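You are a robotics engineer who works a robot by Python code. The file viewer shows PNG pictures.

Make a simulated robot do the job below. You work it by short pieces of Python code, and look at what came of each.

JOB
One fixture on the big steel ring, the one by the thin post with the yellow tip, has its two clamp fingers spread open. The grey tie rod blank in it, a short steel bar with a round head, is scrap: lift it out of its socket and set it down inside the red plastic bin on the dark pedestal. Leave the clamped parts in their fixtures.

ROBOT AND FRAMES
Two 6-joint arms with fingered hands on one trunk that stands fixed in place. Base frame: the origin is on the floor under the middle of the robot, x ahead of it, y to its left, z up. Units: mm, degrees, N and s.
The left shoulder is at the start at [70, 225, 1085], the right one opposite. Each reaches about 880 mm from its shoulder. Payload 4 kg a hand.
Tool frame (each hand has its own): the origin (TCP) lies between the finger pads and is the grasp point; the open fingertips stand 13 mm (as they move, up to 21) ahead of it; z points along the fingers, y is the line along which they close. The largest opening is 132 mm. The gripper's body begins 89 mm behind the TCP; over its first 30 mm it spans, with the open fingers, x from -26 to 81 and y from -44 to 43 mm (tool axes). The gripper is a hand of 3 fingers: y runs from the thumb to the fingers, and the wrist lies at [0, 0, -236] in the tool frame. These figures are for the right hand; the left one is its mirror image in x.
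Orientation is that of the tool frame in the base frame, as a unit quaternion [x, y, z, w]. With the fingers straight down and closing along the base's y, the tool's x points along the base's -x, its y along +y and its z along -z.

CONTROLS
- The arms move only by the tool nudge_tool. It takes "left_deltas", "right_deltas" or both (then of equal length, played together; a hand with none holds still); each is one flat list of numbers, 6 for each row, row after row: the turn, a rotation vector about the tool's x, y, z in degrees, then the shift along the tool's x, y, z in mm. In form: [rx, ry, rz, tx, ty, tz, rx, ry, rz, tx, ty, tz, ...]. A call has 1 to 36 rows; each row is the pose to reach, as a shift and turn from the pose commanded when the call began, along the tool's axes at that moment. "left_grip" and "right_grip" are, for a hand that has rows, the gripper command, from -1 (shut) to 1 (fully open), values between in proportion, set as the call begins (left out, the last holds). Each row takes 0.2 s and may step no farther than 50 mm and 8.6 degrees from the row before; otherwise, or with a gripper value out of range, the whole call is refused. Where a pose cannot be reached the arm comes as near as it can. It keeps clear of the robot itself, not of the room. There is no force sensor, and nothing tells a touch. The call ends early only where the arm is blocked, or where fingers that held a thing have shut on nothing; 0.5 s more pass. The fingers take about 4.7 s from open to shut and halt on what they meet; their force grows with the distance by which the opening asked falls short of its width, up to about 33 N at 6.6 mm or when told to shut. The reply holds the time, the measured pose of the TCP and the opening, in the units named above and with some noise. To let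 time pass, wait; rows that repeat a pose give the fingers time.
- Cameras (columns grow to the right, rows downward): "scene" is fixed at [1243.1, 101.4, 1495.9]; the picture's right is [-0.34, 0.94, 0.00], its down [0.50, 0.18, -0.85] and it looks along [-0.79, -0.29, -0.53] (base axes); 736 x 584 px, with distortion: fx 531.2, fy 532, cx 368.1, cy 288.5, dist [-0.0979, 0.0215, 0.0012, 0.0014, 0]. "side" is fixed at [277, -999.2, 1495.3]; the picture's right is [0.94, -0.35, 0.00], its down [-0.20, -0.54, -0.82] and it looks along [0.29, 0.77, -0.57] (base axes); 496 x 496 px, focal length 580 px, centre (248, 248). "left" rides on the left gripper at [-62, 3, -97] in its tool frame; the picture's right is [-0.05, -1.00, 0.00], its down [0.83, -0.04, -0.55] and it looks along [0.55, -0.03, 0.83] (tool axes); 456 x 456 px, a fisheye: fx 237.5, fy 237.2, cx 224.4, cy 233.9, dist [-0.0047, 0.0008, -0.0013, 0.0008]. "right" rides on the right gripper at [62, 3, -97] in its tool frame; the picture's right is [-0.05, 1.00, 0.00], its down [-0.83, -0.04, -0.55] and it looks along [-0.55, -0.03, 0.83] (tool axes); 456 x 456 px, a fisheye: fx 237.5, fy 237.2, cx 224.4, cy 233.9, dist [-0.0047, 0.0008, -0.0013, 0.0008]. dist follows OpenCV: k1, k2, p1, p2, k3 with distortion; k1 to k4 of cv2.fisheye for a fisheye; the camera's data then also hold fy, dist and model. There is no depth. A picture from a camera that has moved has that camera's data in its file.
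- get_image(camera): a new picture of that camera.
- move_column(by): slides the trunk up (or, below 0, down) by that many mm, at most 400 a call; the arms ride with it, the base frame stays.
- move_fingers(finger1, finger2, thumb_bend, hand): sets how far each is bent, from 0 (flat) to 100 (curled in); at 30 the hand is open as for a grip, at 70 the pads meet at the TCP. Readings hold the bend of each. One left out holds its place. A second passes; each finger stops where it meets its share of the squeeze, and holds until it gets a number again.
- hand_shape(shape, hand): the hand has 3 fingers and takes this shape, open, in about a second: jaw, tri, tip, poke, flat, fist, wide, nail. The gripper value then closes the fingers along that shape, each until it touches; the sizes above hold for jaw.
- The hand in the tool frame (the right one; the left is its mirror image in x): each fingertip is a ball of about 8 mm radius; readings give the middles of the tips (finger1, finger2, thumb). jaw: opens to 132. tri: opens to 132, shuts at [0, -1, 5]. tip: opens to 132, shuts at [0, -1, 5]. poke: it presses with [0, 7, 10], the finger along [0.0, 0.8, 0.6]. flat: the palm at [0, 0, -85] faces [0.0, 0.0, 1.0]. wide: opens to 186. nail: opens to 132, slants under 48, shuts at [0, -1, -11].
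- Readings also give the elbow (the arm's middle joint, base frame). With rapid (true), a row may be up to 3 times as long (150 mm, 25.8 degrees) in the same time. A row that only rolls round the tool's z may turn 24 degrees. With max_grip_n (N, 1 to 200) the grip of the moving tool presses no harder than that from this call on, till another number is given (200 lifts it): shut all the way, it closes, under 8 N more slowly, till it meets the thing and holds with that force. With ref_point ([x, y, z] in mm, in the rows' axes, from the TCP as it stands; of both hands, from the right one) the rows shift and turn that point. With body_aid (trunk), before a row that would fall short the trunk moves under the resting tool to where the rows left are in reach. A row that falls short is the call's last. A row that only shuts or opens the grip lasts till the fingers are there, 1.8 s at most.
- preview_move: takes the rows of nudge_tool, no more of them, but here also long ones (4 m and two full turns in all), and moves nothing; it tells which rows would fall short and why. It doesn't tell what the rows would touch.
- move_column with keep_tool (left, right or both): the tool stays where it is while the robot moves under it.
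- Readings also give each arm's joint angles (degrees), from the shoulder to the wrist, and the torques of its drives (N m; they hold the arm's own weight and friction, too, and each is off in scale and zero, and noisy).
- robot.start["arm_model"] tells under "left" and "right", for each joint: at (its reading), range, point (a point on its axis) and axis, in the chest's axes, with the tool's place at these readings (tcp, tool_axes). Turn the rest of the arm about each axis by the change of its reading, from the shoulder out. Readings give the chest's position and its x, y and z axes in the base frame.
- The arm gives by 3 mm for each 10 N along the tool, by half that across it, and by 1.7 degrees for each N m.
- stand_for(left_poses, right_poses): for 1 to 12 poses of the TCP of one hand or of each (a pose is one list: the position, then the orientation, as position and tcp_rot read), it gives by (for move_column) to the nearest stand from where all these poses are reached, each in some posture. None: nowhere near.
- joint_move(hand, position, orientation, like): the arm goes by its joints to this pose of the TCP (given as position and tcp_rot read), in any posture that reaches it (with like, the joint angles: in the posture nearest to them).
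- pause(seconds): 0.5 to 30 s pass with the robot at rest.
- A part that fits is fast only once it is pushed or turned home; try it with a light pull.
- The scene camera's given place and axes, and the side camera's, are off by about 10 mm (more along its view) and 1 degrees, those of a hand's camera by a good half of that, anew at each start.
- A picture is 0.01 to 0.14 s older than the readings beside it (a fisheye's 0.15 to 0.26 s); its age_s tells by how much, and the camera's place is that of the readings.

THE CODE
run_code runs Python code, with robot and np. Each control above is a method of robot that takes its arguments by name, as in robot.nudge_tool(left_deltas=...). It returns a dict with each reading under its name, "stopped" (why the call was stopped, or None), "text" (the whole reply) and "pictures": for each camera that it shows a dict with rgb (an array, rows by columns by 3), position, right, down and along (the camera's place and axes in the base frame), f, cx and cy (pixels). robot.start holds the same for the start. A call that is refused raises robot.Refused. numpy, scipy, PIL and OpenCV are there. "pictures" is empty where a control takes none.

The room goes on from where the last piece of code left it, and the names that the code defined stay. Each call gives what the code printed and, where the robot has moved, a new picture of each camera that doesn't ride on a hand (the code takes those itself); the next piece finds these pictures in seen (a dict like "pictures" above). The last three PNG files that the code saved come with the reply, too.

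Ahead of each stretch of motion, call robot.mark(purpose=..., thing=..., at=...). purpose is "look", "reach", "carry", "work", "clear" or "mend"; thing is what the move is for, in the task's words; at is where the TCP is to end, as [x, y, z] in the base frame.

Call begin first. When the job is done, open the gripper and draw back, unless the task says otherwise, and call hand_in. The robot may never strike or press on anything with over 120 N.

Request:
begin()

```text
The code runs in /workdir/runs/start0.
t: 0.0
left_position: [548.4, 224.6, 1126.8]
left_tcp_rot: [0.0, 1.0, 0.001, -0.001]
left_grip_width: 132.0
left_shape: jaw
left_bend: [30.0, 30.0, 30.0]
left_fingertips: [[-11.4, 74.6, 5.5], [12.0, 73.9, 4.4], [-0.5, -74.8, 4.5]]
left_joint angles: [161.1, 0.0, 0.0, 77.6, 0.0, -82.5, 90.0]
left_joint torques: [10.34, 0.11, 0.75, -5.66, -0.05, 0.04, 0.07]
left_elbow: [204.7, 226.8, 1380.3]
right_position: [446.0, -479.7, 1209.8]
right_tcp_rot: [-0.003, 1.0, -0.002, -0.024]
right_grip_width: 131.9
right_shape: jaw
right_bend: [30.0, 30.0, 30.0]
right_fingertips: [[12.3, 73.6, 4.8], [-12.2, 73.8, 4.8], [0.1, -74.8, 4.6]]
right_joint angles: [171.9, 31.3, 0.0, 64.5, 147.4, 105.3, 76.2]
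right_joint torques: [28.67, -8.43, 0.37, -3.93, 0.03, 0.13, 0.01]
right_elbow: [139.1, -391.9, 1352.3]
trunk travel left (down, up): [-618.0, 222.0]
chest position: [20.9, 0.4, 1084.9]
chest axes: [[0.9998, -0.0002, -0.019], [0.0002, 1.0, 0.0], [0.019, 0.0, 0.9998]]
at 0 s; pictures: scene, side
```

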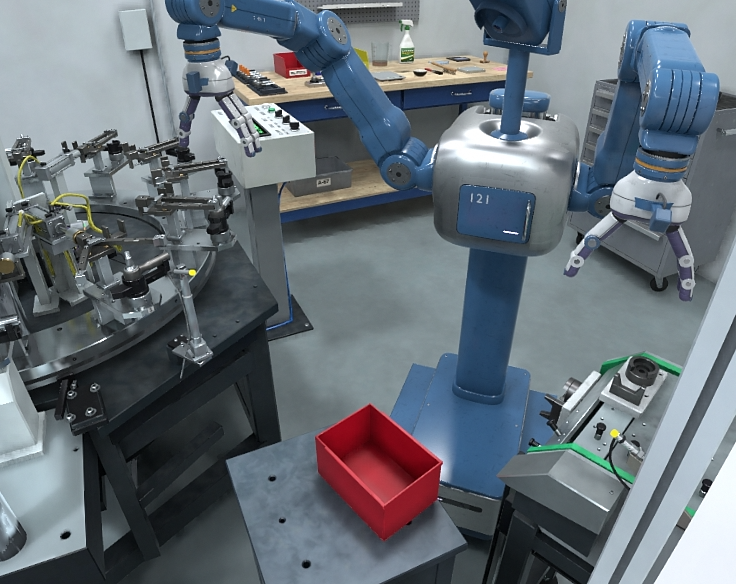

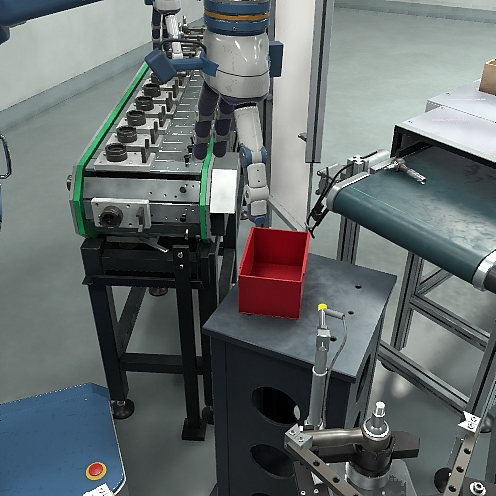

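```python
from PIL import Image
import cv2, json
print(robot.start.keys())
P=robot.start['pictures']
for k,v in P.items():
    print(k,{a:b for a,b in v.items() if a!='rgb'})
def crop(p,box,s,name):
    im=Image.fromarray(p['rgb']).crop(box); im=im.resize((im.width*s,im.height*s),Image.BICUBIC); im.save(name)
crop(P['scene'],(70,210,250,390),5,'a.png')
crop(P['side'],(270,290,490,496),4,'b.png')
r=robot.get_image(camera='right')
print(r.keys())
pr=r['pictures']['right']
print({a:b for a,b in pr.items() if a!='rgb'})
crop(pr,(0,0,456,456),2,'c.png')
print(robot.start['arm_model'])
```

```text
dict_keys(['stopped', 'text', 't', 'left_position', 'left_tcp_rot', 'left_grip_width', 'left_shape', 'left_bend', 'left_fingertips', 'left_joint angles', 'left_joint torques', 'left_elbow', 'right_position', 'right_tcp_rot', 'right_grip_width', 'right_shape', 'right_bend', 'right_fingertips', 'right_joint angles', 'right_joint torques', 'right_elbow', 'trunk travel left (down, up)', 'chest position', 'chest axes', 'pictures', 'arm_model'])
scene {'position': array([1243.1,  101.4, 1495.9]), 'right': array([-0.3444,  0.9388,  0.    ]), 'down': array([ 0.5008,  0.1837, -0.8458]), 'along': array([-0.7941, -0.2913, -0.5334]), 'f': 531.2, 'cx': 368.1, 'cy': 288.5, 'fy': 532.0, 'dist': array([-0.0979,  0.0215,  0.0012,  0.0014,  0.    ]), 'model': 'radial', 'age_s': 0.108}
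right {'position': array([ 386.8, -476.2, 1308.2]), 'right': array([ 0.0478,  0.9989, -0.0055]), 'down': array([ 0.8561, -0.0382,  0.5154]), 'along': array([ 0.5145, -0.0294, -0.857 ]), 'f': 237.5, 'cx': 224.4, 'cy': 233.9, 'fy': 237.2, 'dist': array([-0.0047,  0.0008, -0.0013,  0.0008]), 'model': 'fisheye', 'age_s': 0.187}
left {'position': array([ 609.3,  227.7, 1225.2]), 'right': array([ 5.110e-02, -9.987e-01, -4.000e-04]), 'down': array([-0.83  , -0.0427,  0.5561]), 'along': array([-0.5553, -0.028 , -0.8311]), 'f': 237.5, 'cx': 224.4, 'cy': 233.9, 'fy': 237.2, 'dist': array([-0.0047,  0.0008, -0.0013,  0.0008]), 'model': 'fisheye', 'age_s': 0.226}
side {'position': array([ 277. , -999.2, 1495.3]), 'right': array([ 0.9371, -0.3491,  0.    ]), 'down': array([-0.2003, -0.5376, -0.819 ]), 'along': array([ 0.2859,  0.7675, -0.5737]), 'f': 579.6, 'cx': 248.0, 'cy': 248.0, 'age_s': 0.102}
dict_keys(['stopped', 'text', 'taken', 'pictures'])
{'position': array([ 386.8, -476.2, 1308.2]), 'right': array([ 0.0478,  0.9989, -0.0055]), 'down': array([ 0.8561, -0.0382,  0.5154]), 'along': array([ 0.5145, -0.0294, -0.857 ]), 'f': 237.5, 'cx': 224.4, 'cy': 233.9, 'fy': 237.2, 'dist': array([-0.0047,  0.0008, -0.0013,  0.0008]), 'model': 'fisheye', 'age_s': 0.187}
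{'left': {'at': [161.09, 0.0, 0.0, 77.55, 0.0, -82.53, 90.0], 'range': [[-66.0, 170.0], [-23.0, 147.0], [0.0, 0.0], [2.0, 144.0], [-164.0, 164.0], [-115.0, 115.0], [-172.0, 172.0]], 'point': [[49.3, 155.0, 1.4], [49.3, 225.0, 1.4], [78.9, 225.0, 93.5], [176.6, 225.0, 299.3], [280.5, 225.0, 319.6], [495.4, 225.0, 299.4], [497.4, 225.0, 244.5]], 'axis': [[0.0, -1.0, 0.0], [-0.952, 0.0, 0.306], [0.0, 0.0, 0.0], [0.0, 1.0, -0.0001], [-0.9956, 0.0, 0.0936], [0.0, -1.0, 0.0], [-0.0366, 0.0, 0.9993]], 'slides': [False, False, False, False, False, False, False], 'tcp': [504.1, 225.0, 63.3], 'tool_axes': [[-0.9993, 0.0, -0.0366], [0.0, 1.0, 0.0], [0.0366, 0.0, -0.9993]]}, 'right': {'at': [171.93, 31.33, 0.0, 64.48, 147.42, 105.3, 76.23], 'range': [[-66.0, 170.0], [-23.0, 147.0], [0.0, 0.0], [2.0, 144.0], [-164.0, 164.0], [-115.0, 115.0], [-172.0, 172.0]], 'point': [[49.3, -155.0, 1.4], [49.3, -225.0, 1.4], [59.4, -275.3, 83.4], [112.6, -392.7, 271.2], [198.1, -429.5, 321.7], [401.1, -477.9, 376.9], [400.6, -478.1, 321.9]], 'axis': [[0.0, -1.0, 0.0], [0.9926, 0.0, -0.1215], [0.0, 0.0, 0.0], [0.0632, 0.8542, 0.5161], [0.9404, -0.2241, 0.2557], [0.2331, 0.9724, -0.0052], [-0.0093, -0.0031, -1.0]], 'slides': [False, False, False, False, False, False, False], 'tcp': [398.9, -478.6, 140.6], 'tool_axes': [[-0.9999, -0.0049, 0.0093], [-0.005, 1.0, -0.0031], [-0.0093, -0.0031, -1.0]]}}
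at 0 s; pictures: a.png, b.png, c.png
```

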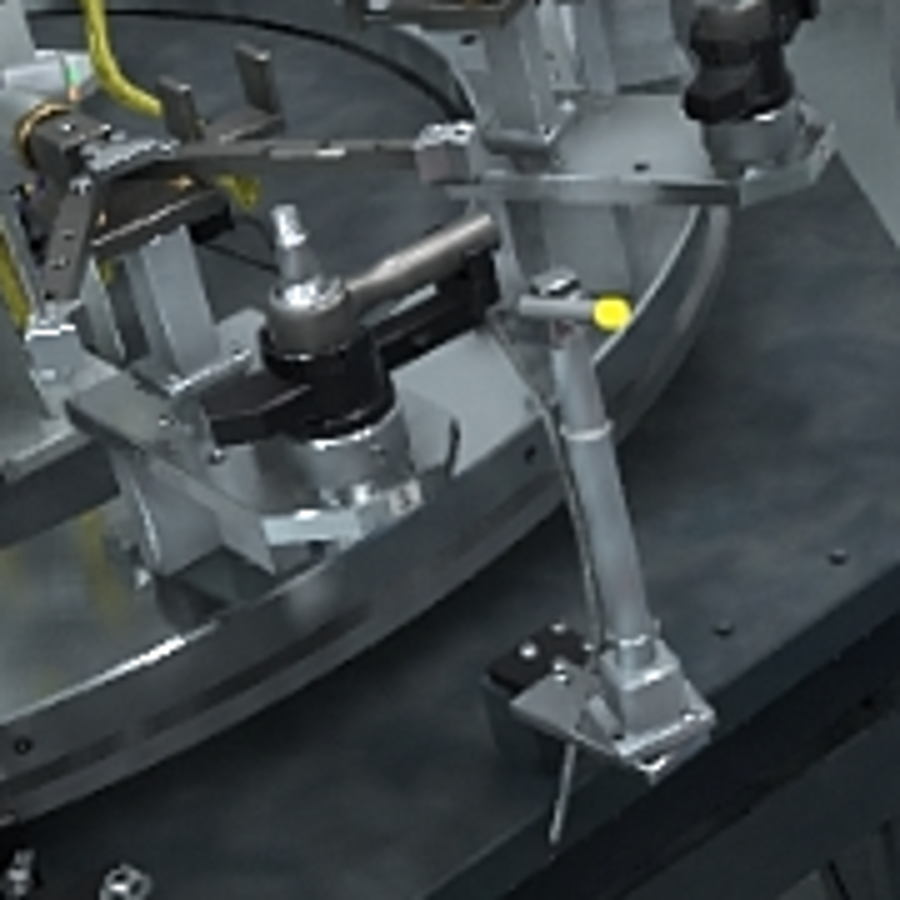

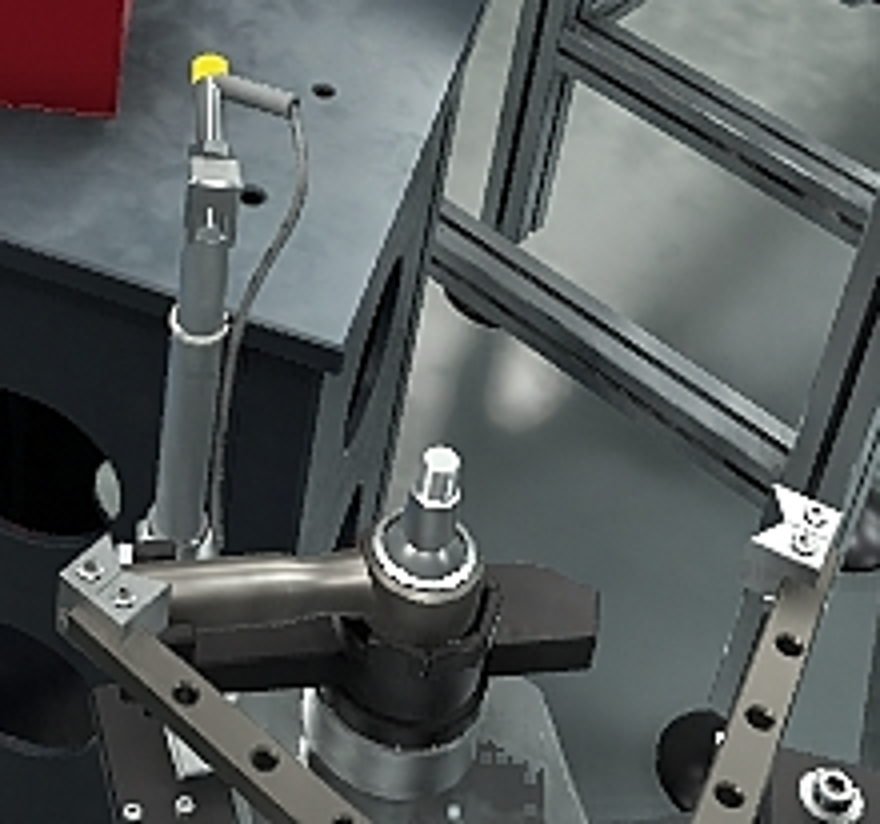

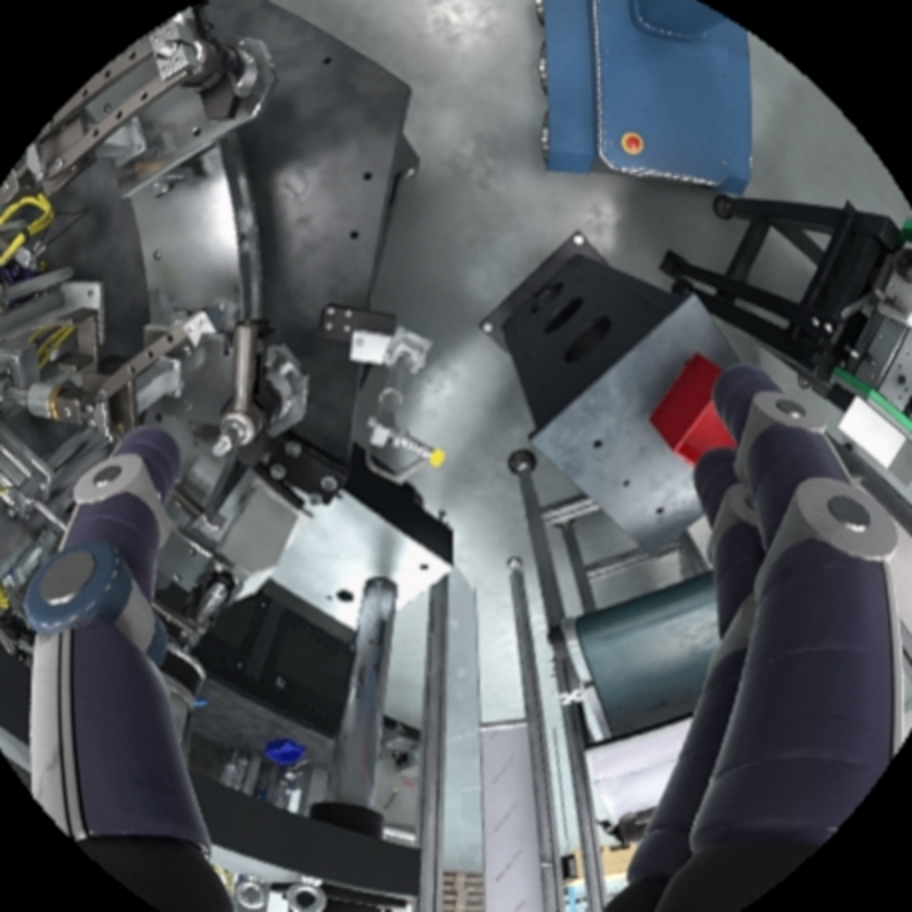

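```python
from scipy.spatial.transform import Rotation as Rot
from scipy.optimize import least_squares
from PIL import ImageDraw
def Kof(p): return np.array([[p['f'],0,p['cx']],[0,p.get('fy',p['f']),p['cy']],[0,0,1.]])
def Rof(p):
    M=np.array([p['right'],p['down'],p['along']]).T
    u,s,vt=np.linalg.svd(M); return u@vt
def ray(p,uv):
    uv=np.array(uv,float).reshape(1,1,2)
    if p.get('model')=='fisheye':
        x=(uv[0,0,0]-p['cx'])/p['f']; y=(uv[0,0,1]-p['cy'])/p['fy']; td=np.hypot(x,y); k=p['dist']; t=td
        for _ in range(20): t=td/(1+k[0]*t**2+k[1]*t**4+k[2]*t**6+k[3]*t**8)
        d=np.array([x/td*np.sin(t),y/td*np.sin(t),np.cos(t)])
    else:
        n=cv2.undistortPoints(uv,Kof(p),np.array(p.get('dist',np.zeros(5)),float))[0,0]; d=np.array([n[0],n[1],1]);d/=np.linalg.norm(d)
    return np.array(p['position'],float),Rof(p)@d
def proj(p,X):
    X=np.atleast_2d(np.array(X,float)); c=(X-p['position'])@Rof(p)
    if p.get('model')=='fisheye':
        r=np.hypot(c[:,0],c[:,1]); t=np.arctan2(r,c[:,2]);k=p['dist']; td=t*(1+k[0]*t**2+k[1]*t**4+k[2]*t**6+k[3]*t**8)
        return np.stack([p['cx']+p['f']*td*c[:,0]/r,p['cy']+p['fy']*td*c[:,1]/r],1)
    return cv2.projectPoints(c,np.zeros(3),np.zeros(3),Kof(p),np.array(p.get('dist',np.zeros(5)),float))[0][:,0]
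def tri(obs):
    A=np.zeros((3,3));b=np.zeros(3)
    for p,uv in obs:
        o,d=ray(p,uv);M=np.eye(3)-np.outer(d,d);A+=M;b+=M@o
    X=np.linalg.solve(A,b)
    return X.round(1),[ (proj(p,X)[0]-uv).round(1) for p,uv in obs]
def onz(p,uv,z):
    o,d=ray(p,uv); return (o+d*(z-o[2])/d[2]).round(1)
def grid(p,box,s,name,step=10,pts=None):
    im=Image.fromarray(p['rgb']).crop(box); im=im.resize((im.width*s,im.height*s),Image.BICUBIC)
    d=ImageDraw.Draw(im)
    for x in range(-(-box[0]//step)*step,box[2],step):
        X=(x-box[0]+.5)*s; d.line([X,0,X,8],fill=(255,255,0)); d.text((X-8,10),str(x),fill=(255,255,0))
    for y in range(-(-box[1]//step)*step,box[3],step):
        Y=(y-box[1]+.5)*s; d.line([0,Y,8,Y],fill=(255,255,0)); d.text((10,Y-5),str(y),fill=(255,255,0))
    if pts is not None:
        for u,v in proj(p,pts):
            X=(u-box[0]+.5)*s;Y=(v-box[1]+.5)*s; d.ellipse([X-2,Y-2,X+2,Y+2],fill=(0,255,0))
    im.save(name)
S0,D0,H0=P['scene'],P['side'],pr
grid(S0,(105,235,205,315),10,'a.png')
grid(D0,(280,385,430,496),7,'b.png')
grid(H0,(80,140,230,260),7,'c.png')
```

```text
at 0 s; pictures: a.png, b.png, c.png
```

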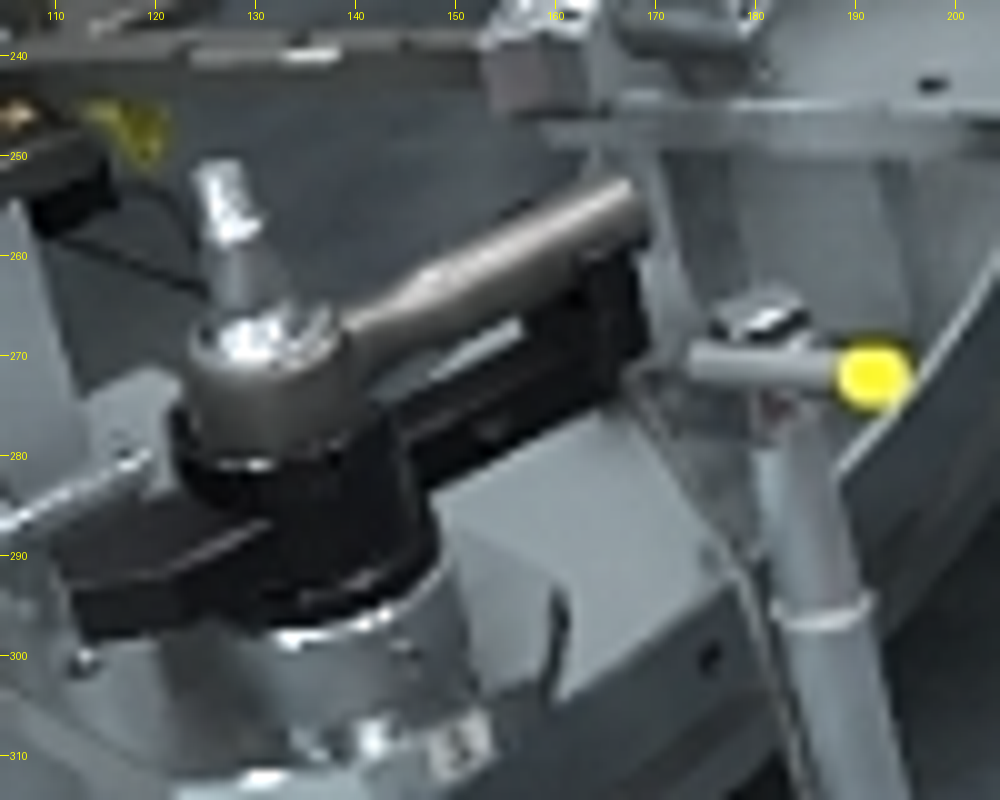

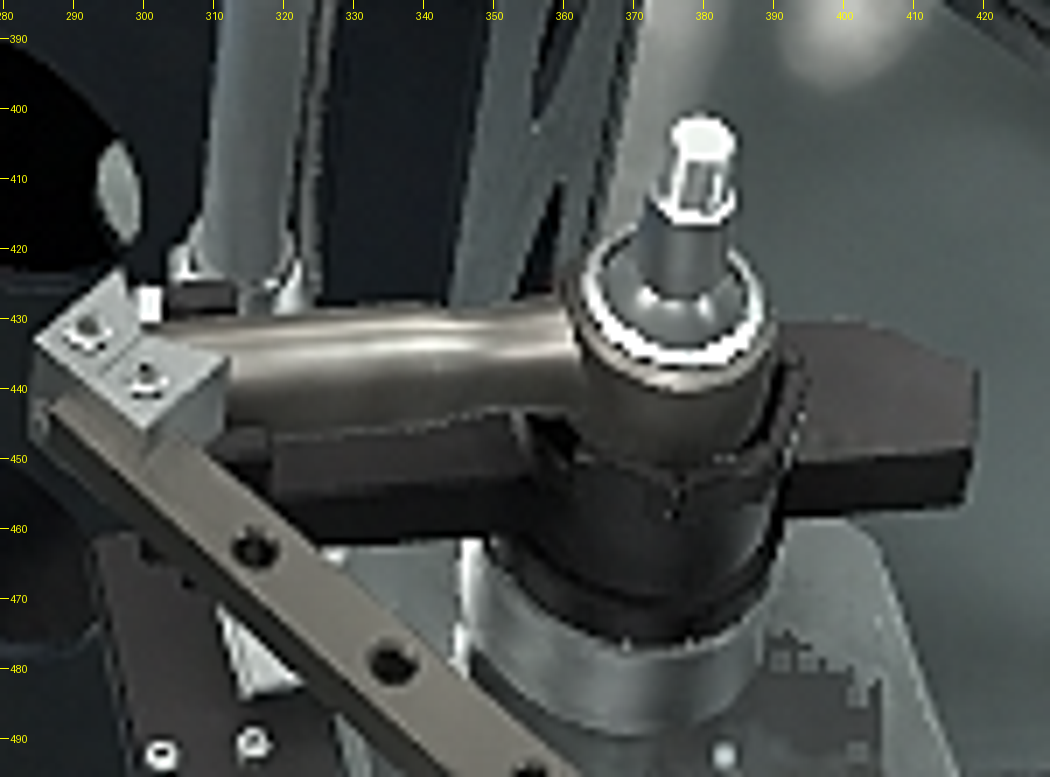

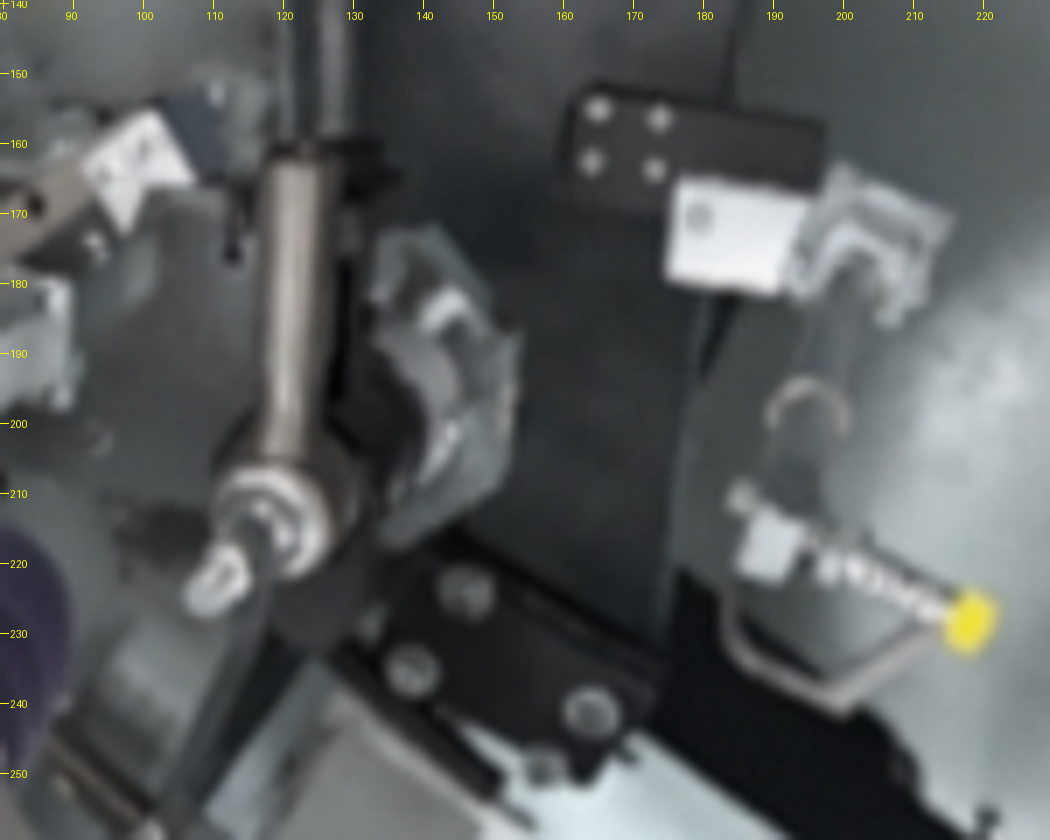

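```python
print('stud top',tri([(S0,(126.3,251.5)),(D0,(379.7,403.8)),(H0,(108.5,225))]))
print('head top',tri([(S0,(131,268.5)),(D0,(375.5,426.5)),(H0,(118,214))]))
print('yellow',tri([(S0,(192,272)),(D0,(322,306.5)),(H0,(218,228.3))]))
print('shank end',tri([(S0,(167.3,255.5)),(H0,(122,162.3))]))
print('jaw',tri([(S0,(159,236)),(D0,(297,435)),(H0,(99,163))]))
grid(S0,(300,390,460,550),6,'a.png')
grid(D0,(190,210,410,400),5,'b.png')
grid(H0,(250,130,400,290),6,'c.png')
```

```text
stud top (array([ 547.3, -667.9, 1006.7]), [array([ 0.4, -0.9]), array([-1.3,  3.3]), array([1.1, 2.2])])
head top (array([ 547.7, -667. ,  967.8]), [array([ 0.3, -0.9]), array([-1.7,  3.3]), array([1.1, 2.3])])
yellow (array([ 564.5, -496.4, 1000.6]), [array([0.3, 0.1]), array([-1.6,  1.1]), array([-0.2,  1.9])])
shank end (array([ 458.7, -647.9,  952.8]), [array([0.5, 0.2]), array([-0.5,  0.4])])
jaw (array([ 451.2, -665.1,  995.6]), [array([ 0.8, -0.8]), array([-3.4,  3.4]), array([0.5, 3.9])])
at 0 s; pictures: a.png, b.png, c.png
```

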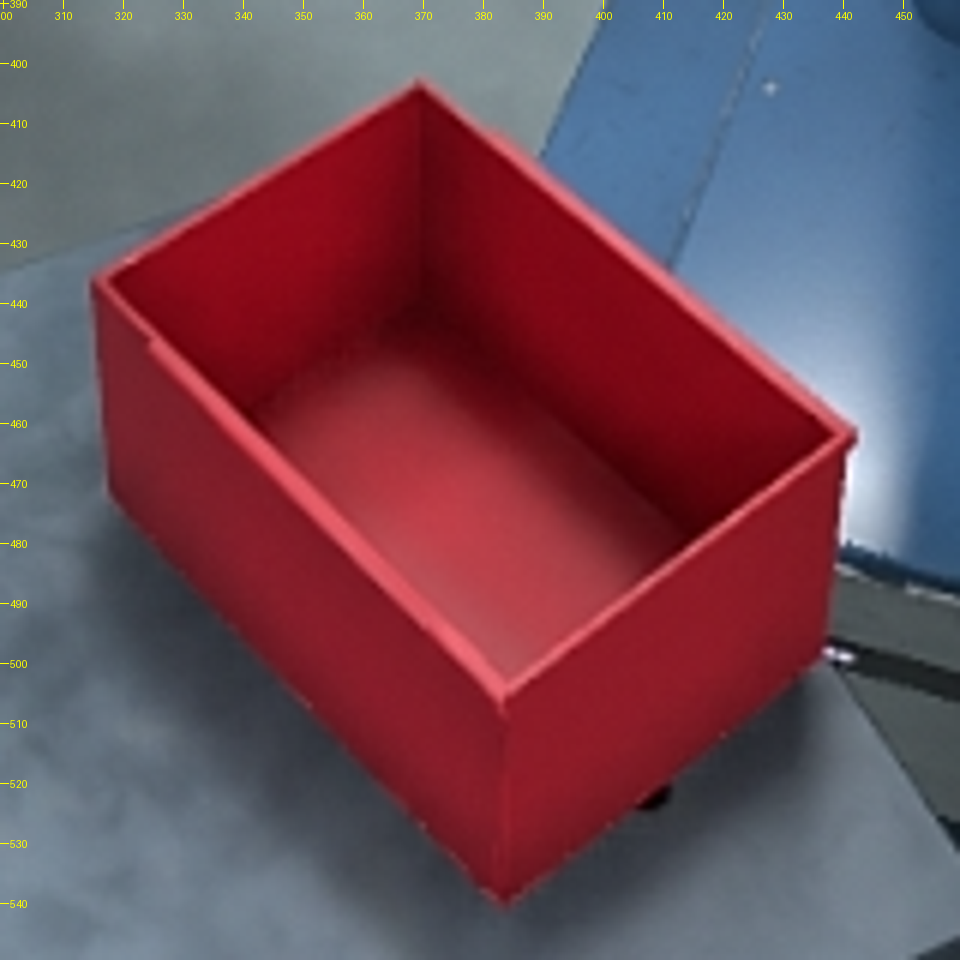

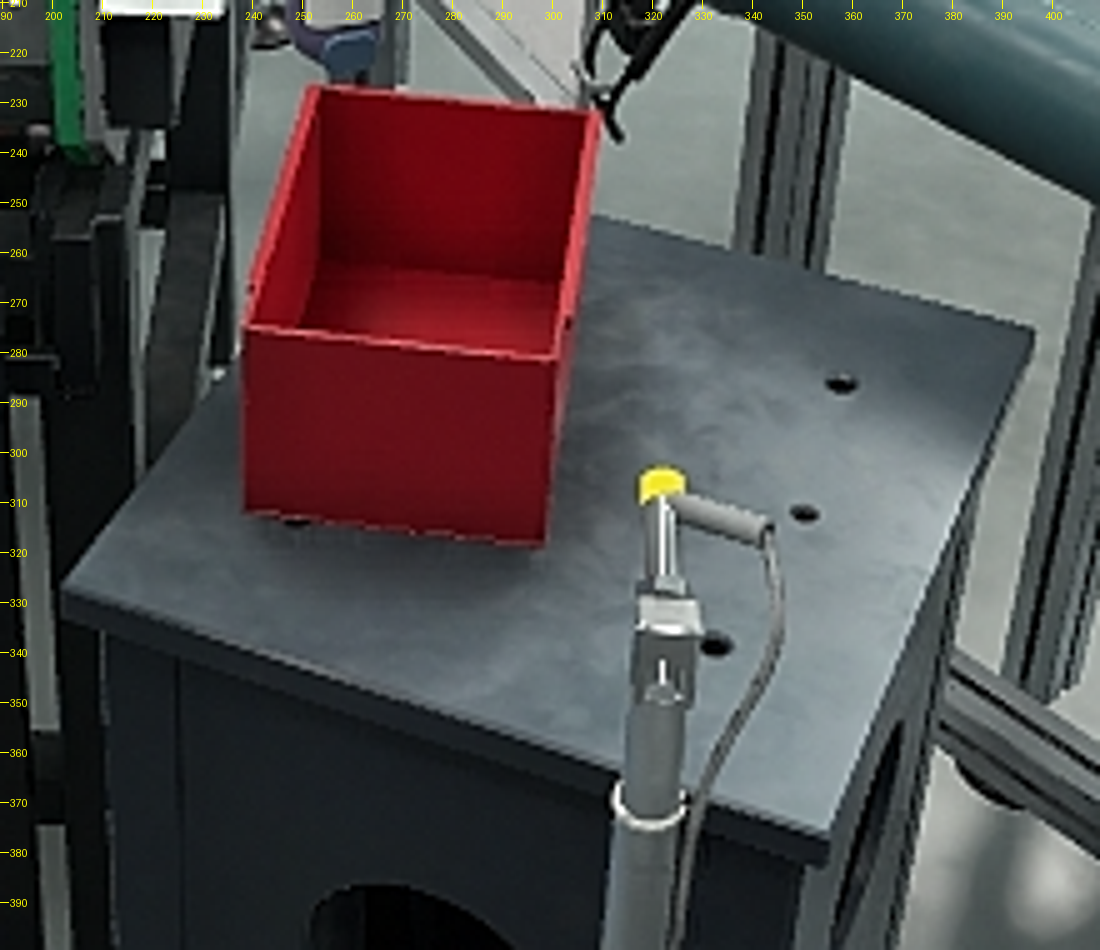

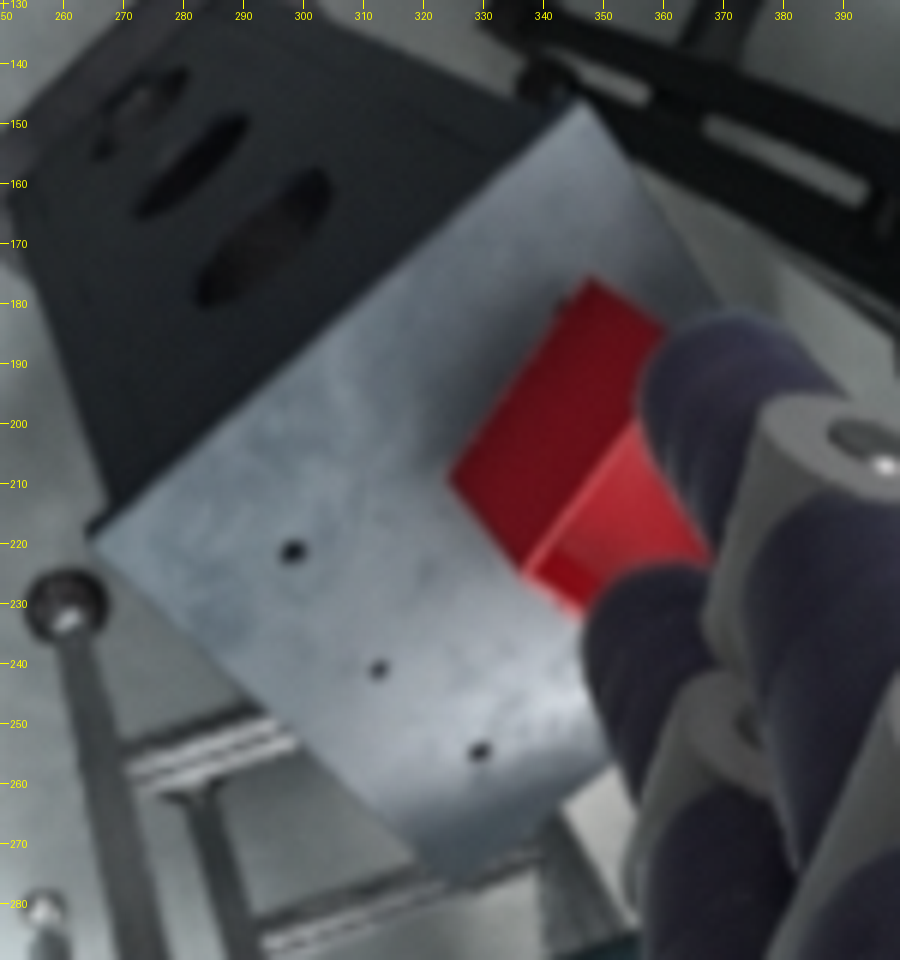

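```python
st=robot.start
def Tof(r,h): return np.array(r[h+'_position']),Rot.from_quat(r[h+'_tcp_rot']).as_matrix()
def tips(r,h):
    p,R=Tof(r,h); return p+np.array(r[h+'_fingertips'])@R.T
print(tips(st,'right'),tips(st,'left'))
print(proj(S0,tips(st,'right')),proj(S0,tips(st,'left')),proj(D0,tips(st,'right')),proj(D0,tips(st,'left')))
grid(S0,(160,100,280,180),8,'a.png',pts=tips(st,'right'))
grid(S0,(550,230,710,320),6,'b.png',pts=tips(st,'left'))
grid(D0,(170,110,290,240),7,'c.png',pts=tips(st,'right'))
```

```text
[[ 433.03577423 -406.19436842 1205.31213016]
 [ 457.50590762 -405.84981076 1204.13575784]
 [ 446.13521446 -554.51769758 1205.49839025]] [[ 559.78912642  299.21087358 1121.42642175]
 [ 536.39137182  298.50862818 1122.57181726]
 [ 548.89084942  149.80915058 1122.1494183 ]]
[[258.62495102 147.97935734]
 [251.81777205 152.6721291 ]
 [186.79470166 142.75280462]] [[684.49022305 296.9267759 ]
 [681.88484506 287.32320094]
 [570.70900162 272.4663375 ]] [[195.10503603 150.065283  ]
 [215.34138399 147.67306191]
 [251.40126434 210.89505286]] [[163.53723092  46.79397848]
 [153.23204271  47.42066036]
 [175.74340597  66.98149416]]
at 0 s; pictures: a.png, b.png, c.png
```

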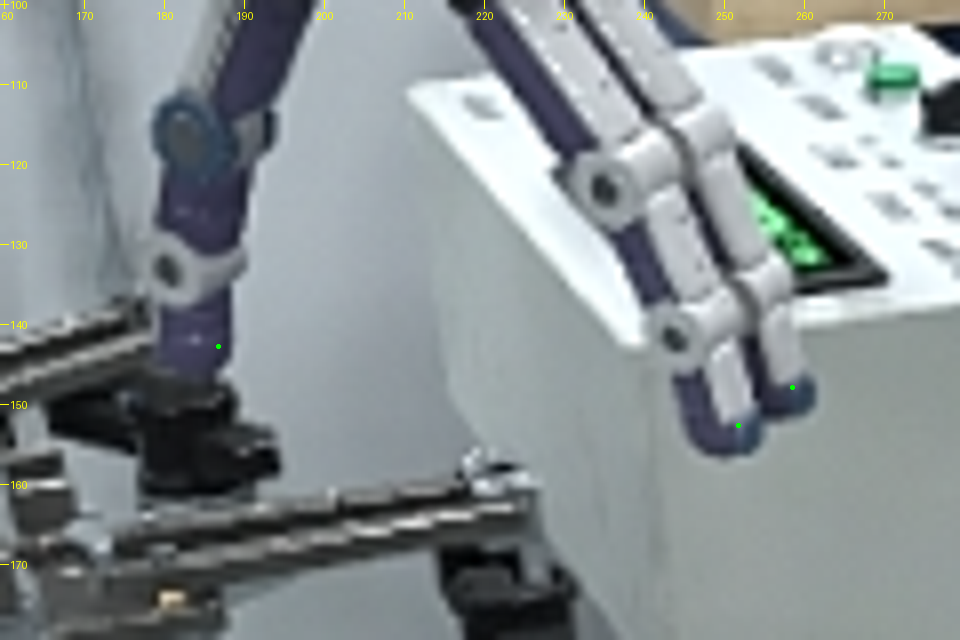

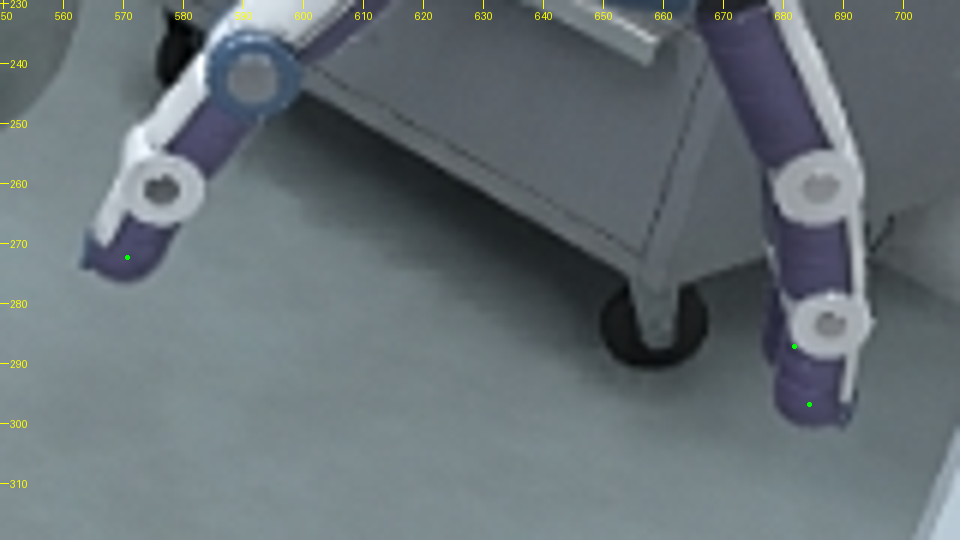

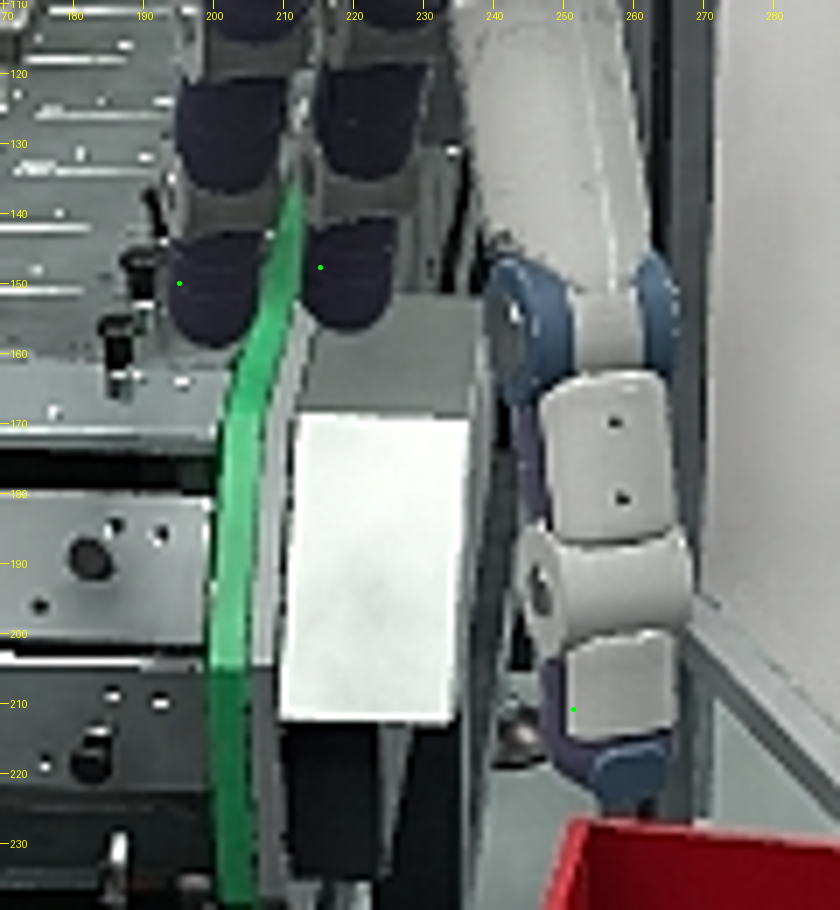

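```python
L0=P['left']
grid(S0,(210,420,480,584),4,'a.png')
grid(L0,(0,0,456,456),2,'b.png',step=20)
grid(S0,(40,320,230,440),6,'c.png')
```

```text
at 0 s; pictures: a.png, b.png, c.png
```

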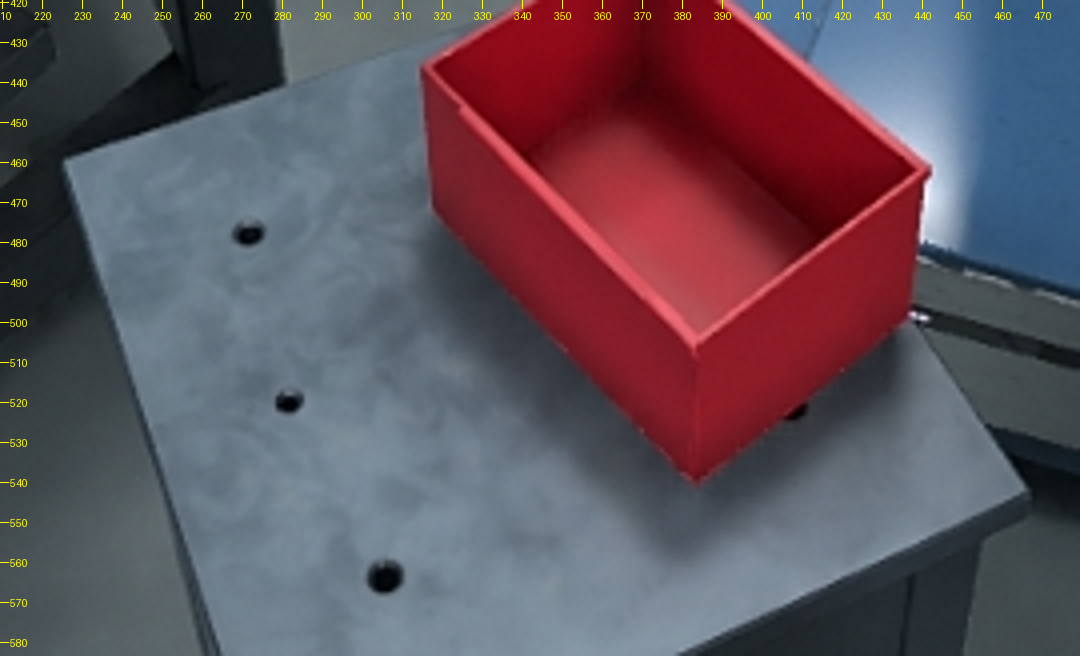

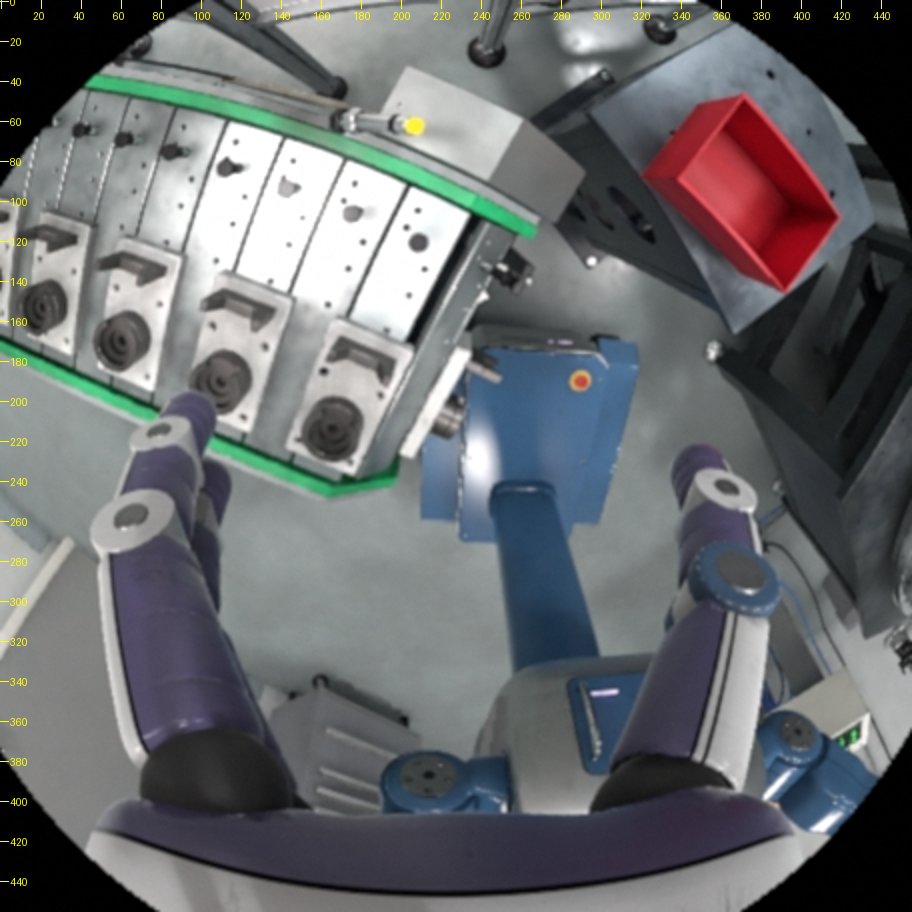

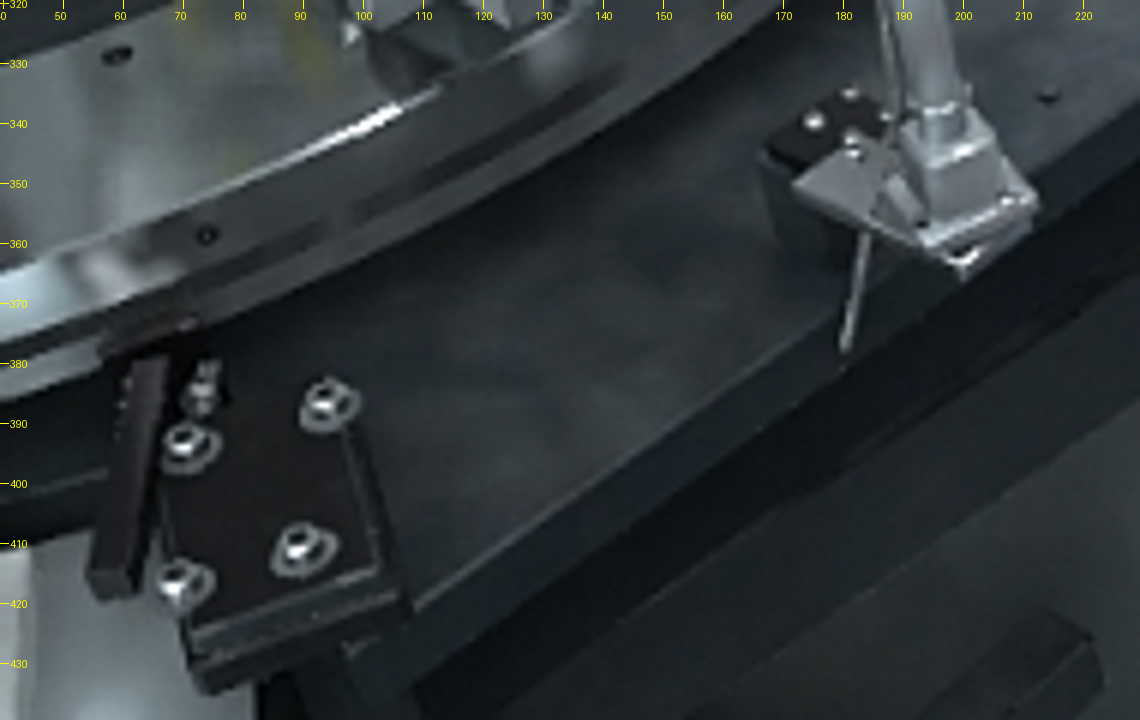

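```python
grid(L0,(290,20,450,180),6,'a.png')
grid(H0,(0,150,456,330),3,'b.png',pts=tips(st,'right'),step=20)
imgs={'S0':(S0,'S'),'D0':(D0,'D'),'H0':(H0,'H'),'L0':(L0,'L')}
obs={
'stud':{'S0':(126.3,251.5),'D0':(379.7,403.8),'H0':(108.5,225)},
'head':{'S0':(131,268.5),'D0':(375.5,426.5),'H0':(118,214)},
'yellow':{'S0':(192,272),'D0':(322,306.5),'H0':(218,228.3)},
'h1':{'S0':(271.5,477.5),'D0':(332.6,338.6),'H0':(298.2,221.2)},
'h2':{'S0':(281.6,519.6),'D0':(350.3,312.2),'H0':(312.5,240.9)},
'h3':{'S0':(305.7,563.3),'D0':(357.7,286.2),'H0':(329.3,254.7)},
'pc1':{'S0':(225.3,459.3),'D0':(355.5,376.5),'H0':(264.3,219.8)},
'pc2':{'D0':(202,326.8),'H0':(346.5,146)},
'bA':{'S0':(314.7,436),'D0':(301,281.3),'H0':(336,225.3),'L0':(419,107)},
'bB':{'S0':(369.5,402.3),'D0':(237.8,274.7),'L0':(391,144.5)},
'bC':{'S0':(441,462),'D0':(251.8,226.5),'L0':(321.5,87)},
'bD':{'S0':(383.5,506.5),'D0':(308.8,231.7),'L0':(371.5,46)},
'bA0':{'S0':(317.5,472),'D0':(298.5,319),'H0':(324,209.3)},
'bB0':{'D0':(238.3,312),'H0':(348,175.3)},
'k1':{'S0':(94.3,386.8),'H0':(163.7,241.5)},
}
tr,tl=tips(st,'right'),tips(st,'left')
known=[('S0',tr[0],(256,147.5)),('S0',tr[1],(249.2,152)),('S0',tr[2],(183.8,143)),('S0',tl[0],(684.8,294.5)),('S0',tl[2],(570.5,270.5)),
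('D0',tr[0],(199.7,152.3)),('D0',tr[1],(219.5,150)),('D0',tr[2],(255.5,214.5))]
del obs['k1']
def corr(p,c):
    q=dict(p);R=Rof(p);q['position']=p['position']+R@c[:3];R2=R@Rot.from_rotvec(np.radians(c[3:])).as_matrix()
    q['right'],q['down'],q['along']=R2.T;return q
def BA(verbose=True):
    cams=['S','D','H','L'];names=list(obs)
    X0=[tri([(imgs[i][0],uv) for i,uv in obs[n].items()])[0] for n in names]
    sig={'S':[6,6,10,.6,.6,.6],'D':[6,6,10,.6,.6,.6],'H':[3.5,3.5,5,.35,.35,.35],'L':[3.5,3.5,5,.35,.35,.35]}
    def un(x):
        C={c:x[6*i:6*i+6] for i,c in enumerate(cams)}
        return C,{k:corr(p,C[c]) for k,(p,c) in imgs.items()},dict(zip(names,x[24:].reshape(-1,3)))
    def f(x):
        C,Q,X=un(x);r=[C[c]/sig[c] for c in cams]
        for n in names:
            for i,uv in obs[n].items(): r.append((proj(Q[i],X[n])[0]-uv)/.6)
        for i,Xk,uv in known: r.append((proj(Q[i],Xk)[0]-uv)/(.8 if i[0] in 'SD' else 2))
        return np.concatenate(r)
    s=least_squares(f,np.concatenate([np.zeros(24),np.ravel(X0)]),loss='soft_l1')
    C,Q,X=un(s.x); sd=np.sqrt(np.diag(np.linalg.inv(s.jac.T@s.jac)))[24:].reshape(-1,3)
    if verbose:
        for c in cams: print(c,C[c].round(2))
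        for j,n in enumerate(names): print(n,X[n].round(1),sd[j].round(1),{i:tuple((proj(Q[i],X[n])[0]-uv).round(1).tolist()) for i,uv in obs[n].items()})
        print([(proj(Q[i],Xk)[0]-uv).round(1).tolist() for i,Xk,uv in known])
    return C,Q,X
C,Q,X=BA()
grid(Q['H0'],(0,150,456,330),3,'c.png',pts=tips(st,'right'),step=20)
```

```text
S [ 0.81 -0.92  3.81 -0.11  0.08  0.39]
D [-4.64 -5.1  -1.63 -0.23  0.01 -0.  ]
H [ 3.06  2.08 12.44  0.06 -0.22 -0.71]
L [  2.01   1.52 -10.26  -0.1    0.36   0.04]
stud [ 547.8 -661.8 1007.9] [1.7 2.2 1.5] {'S0': (0.1, 0.0), 'D0': (0.0, -0.0), 'H0': (-0.0, -0.0)}
head [ 548.3 -661.6  969.5] [1.8 2.3 1.6] {'S0': (-0.2, -0.1), 'D0': (-0.1, 0.0), 'H0': (0.1, 0.0)}
yellow [ 563.2 -493.4 1002.3] [1.6 1.8 1.5] {'S0': (-0.2, -0.2), 'D0': (-0.1, 0.3), 'H0': (0.3, 0.2)}
h1 [ 718.  -278.6  697.8] [2.6 2.1 3.1] {'S0': (0.0, 0.0), 'D0': (-0.1, -0.0), 'H0': (-0.1, 0.1)}
h2 [ 788.8 -221.6  697.3] [2.6 2.  3.4] {'S0': (0.0, -0.0), 'D0': (0.1, 0.0), 'H0': (0.1, -0.1)}
h3 [ 845.7 -150.4  697. ] [2.6 2.  3.8] {'S0': (-0.1, 0.1), 'D0': (-0.1, -0.2), 'H0': (0.0, -0.3)}
pc1 [ 711.8 -380.8  697.5] [2.5 2.3 3. ] {'S0': (-0.1, 0.1), 'D0': (-0.2, -0.0), 'H0': (-0.1, 0.2)}
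pc2 [ 487.7 -155.4  696.5] [3.6 6.1 6.4] {'D0': (0.0, -0.0), 'H0': (0.0, -0.0)}
bA [ 679.  -203.2  796. ] [2.3 1.7 2.6] {'S0': (-0.0, -0.0), 'D0': (0.0, 0.0), 'H0': (0.0, 0.1), 'L0': (-0.1, 0.1)}
bB [ 571.  -141.3  796.4] [2.5 1.6 2.5] {'S0': (0.2, 0.2), 'D0': (0.3, 0.0), 'L0': (0.1, 0.5)}
bC [659.1  15.4 793.9] [2.6 1.8 3.1] {'S0': (0.7, 0.2), 'D0': (-0.1, 0.2), 'L0': (15.6, 0.1)}
bD [769.2 -48.6 794.2] [2.6 1.7 3.4] {'S0': (-0.2, -0.8), 'D0': (0.1, 0.2), 'L0': (-1.2, -0.7)}
bA0 [ 678.5 -204.2  699.2] [2.7 1.9 3.2] {'S0': (0.2, 0.0), 'D0': (0.0, -0.2), 'H0': (-0.6, -0.1)}
bB0 [ 571.6 -138.8  696.6] [4.  6.2 6.6] {'D0': (0.2, -0.0), 'H0': (0.0, -0.2)}
[[0.0, 0.1], [0.0, 0.3], [0.1, -0.2], [-0.1, 0.0], [-0.2, 0.2], [-0.6, 0.1], [-0.2, -0.1], [0.6, -0.5]]
at 0 s; pictures: a.png, b.png, c.png
```

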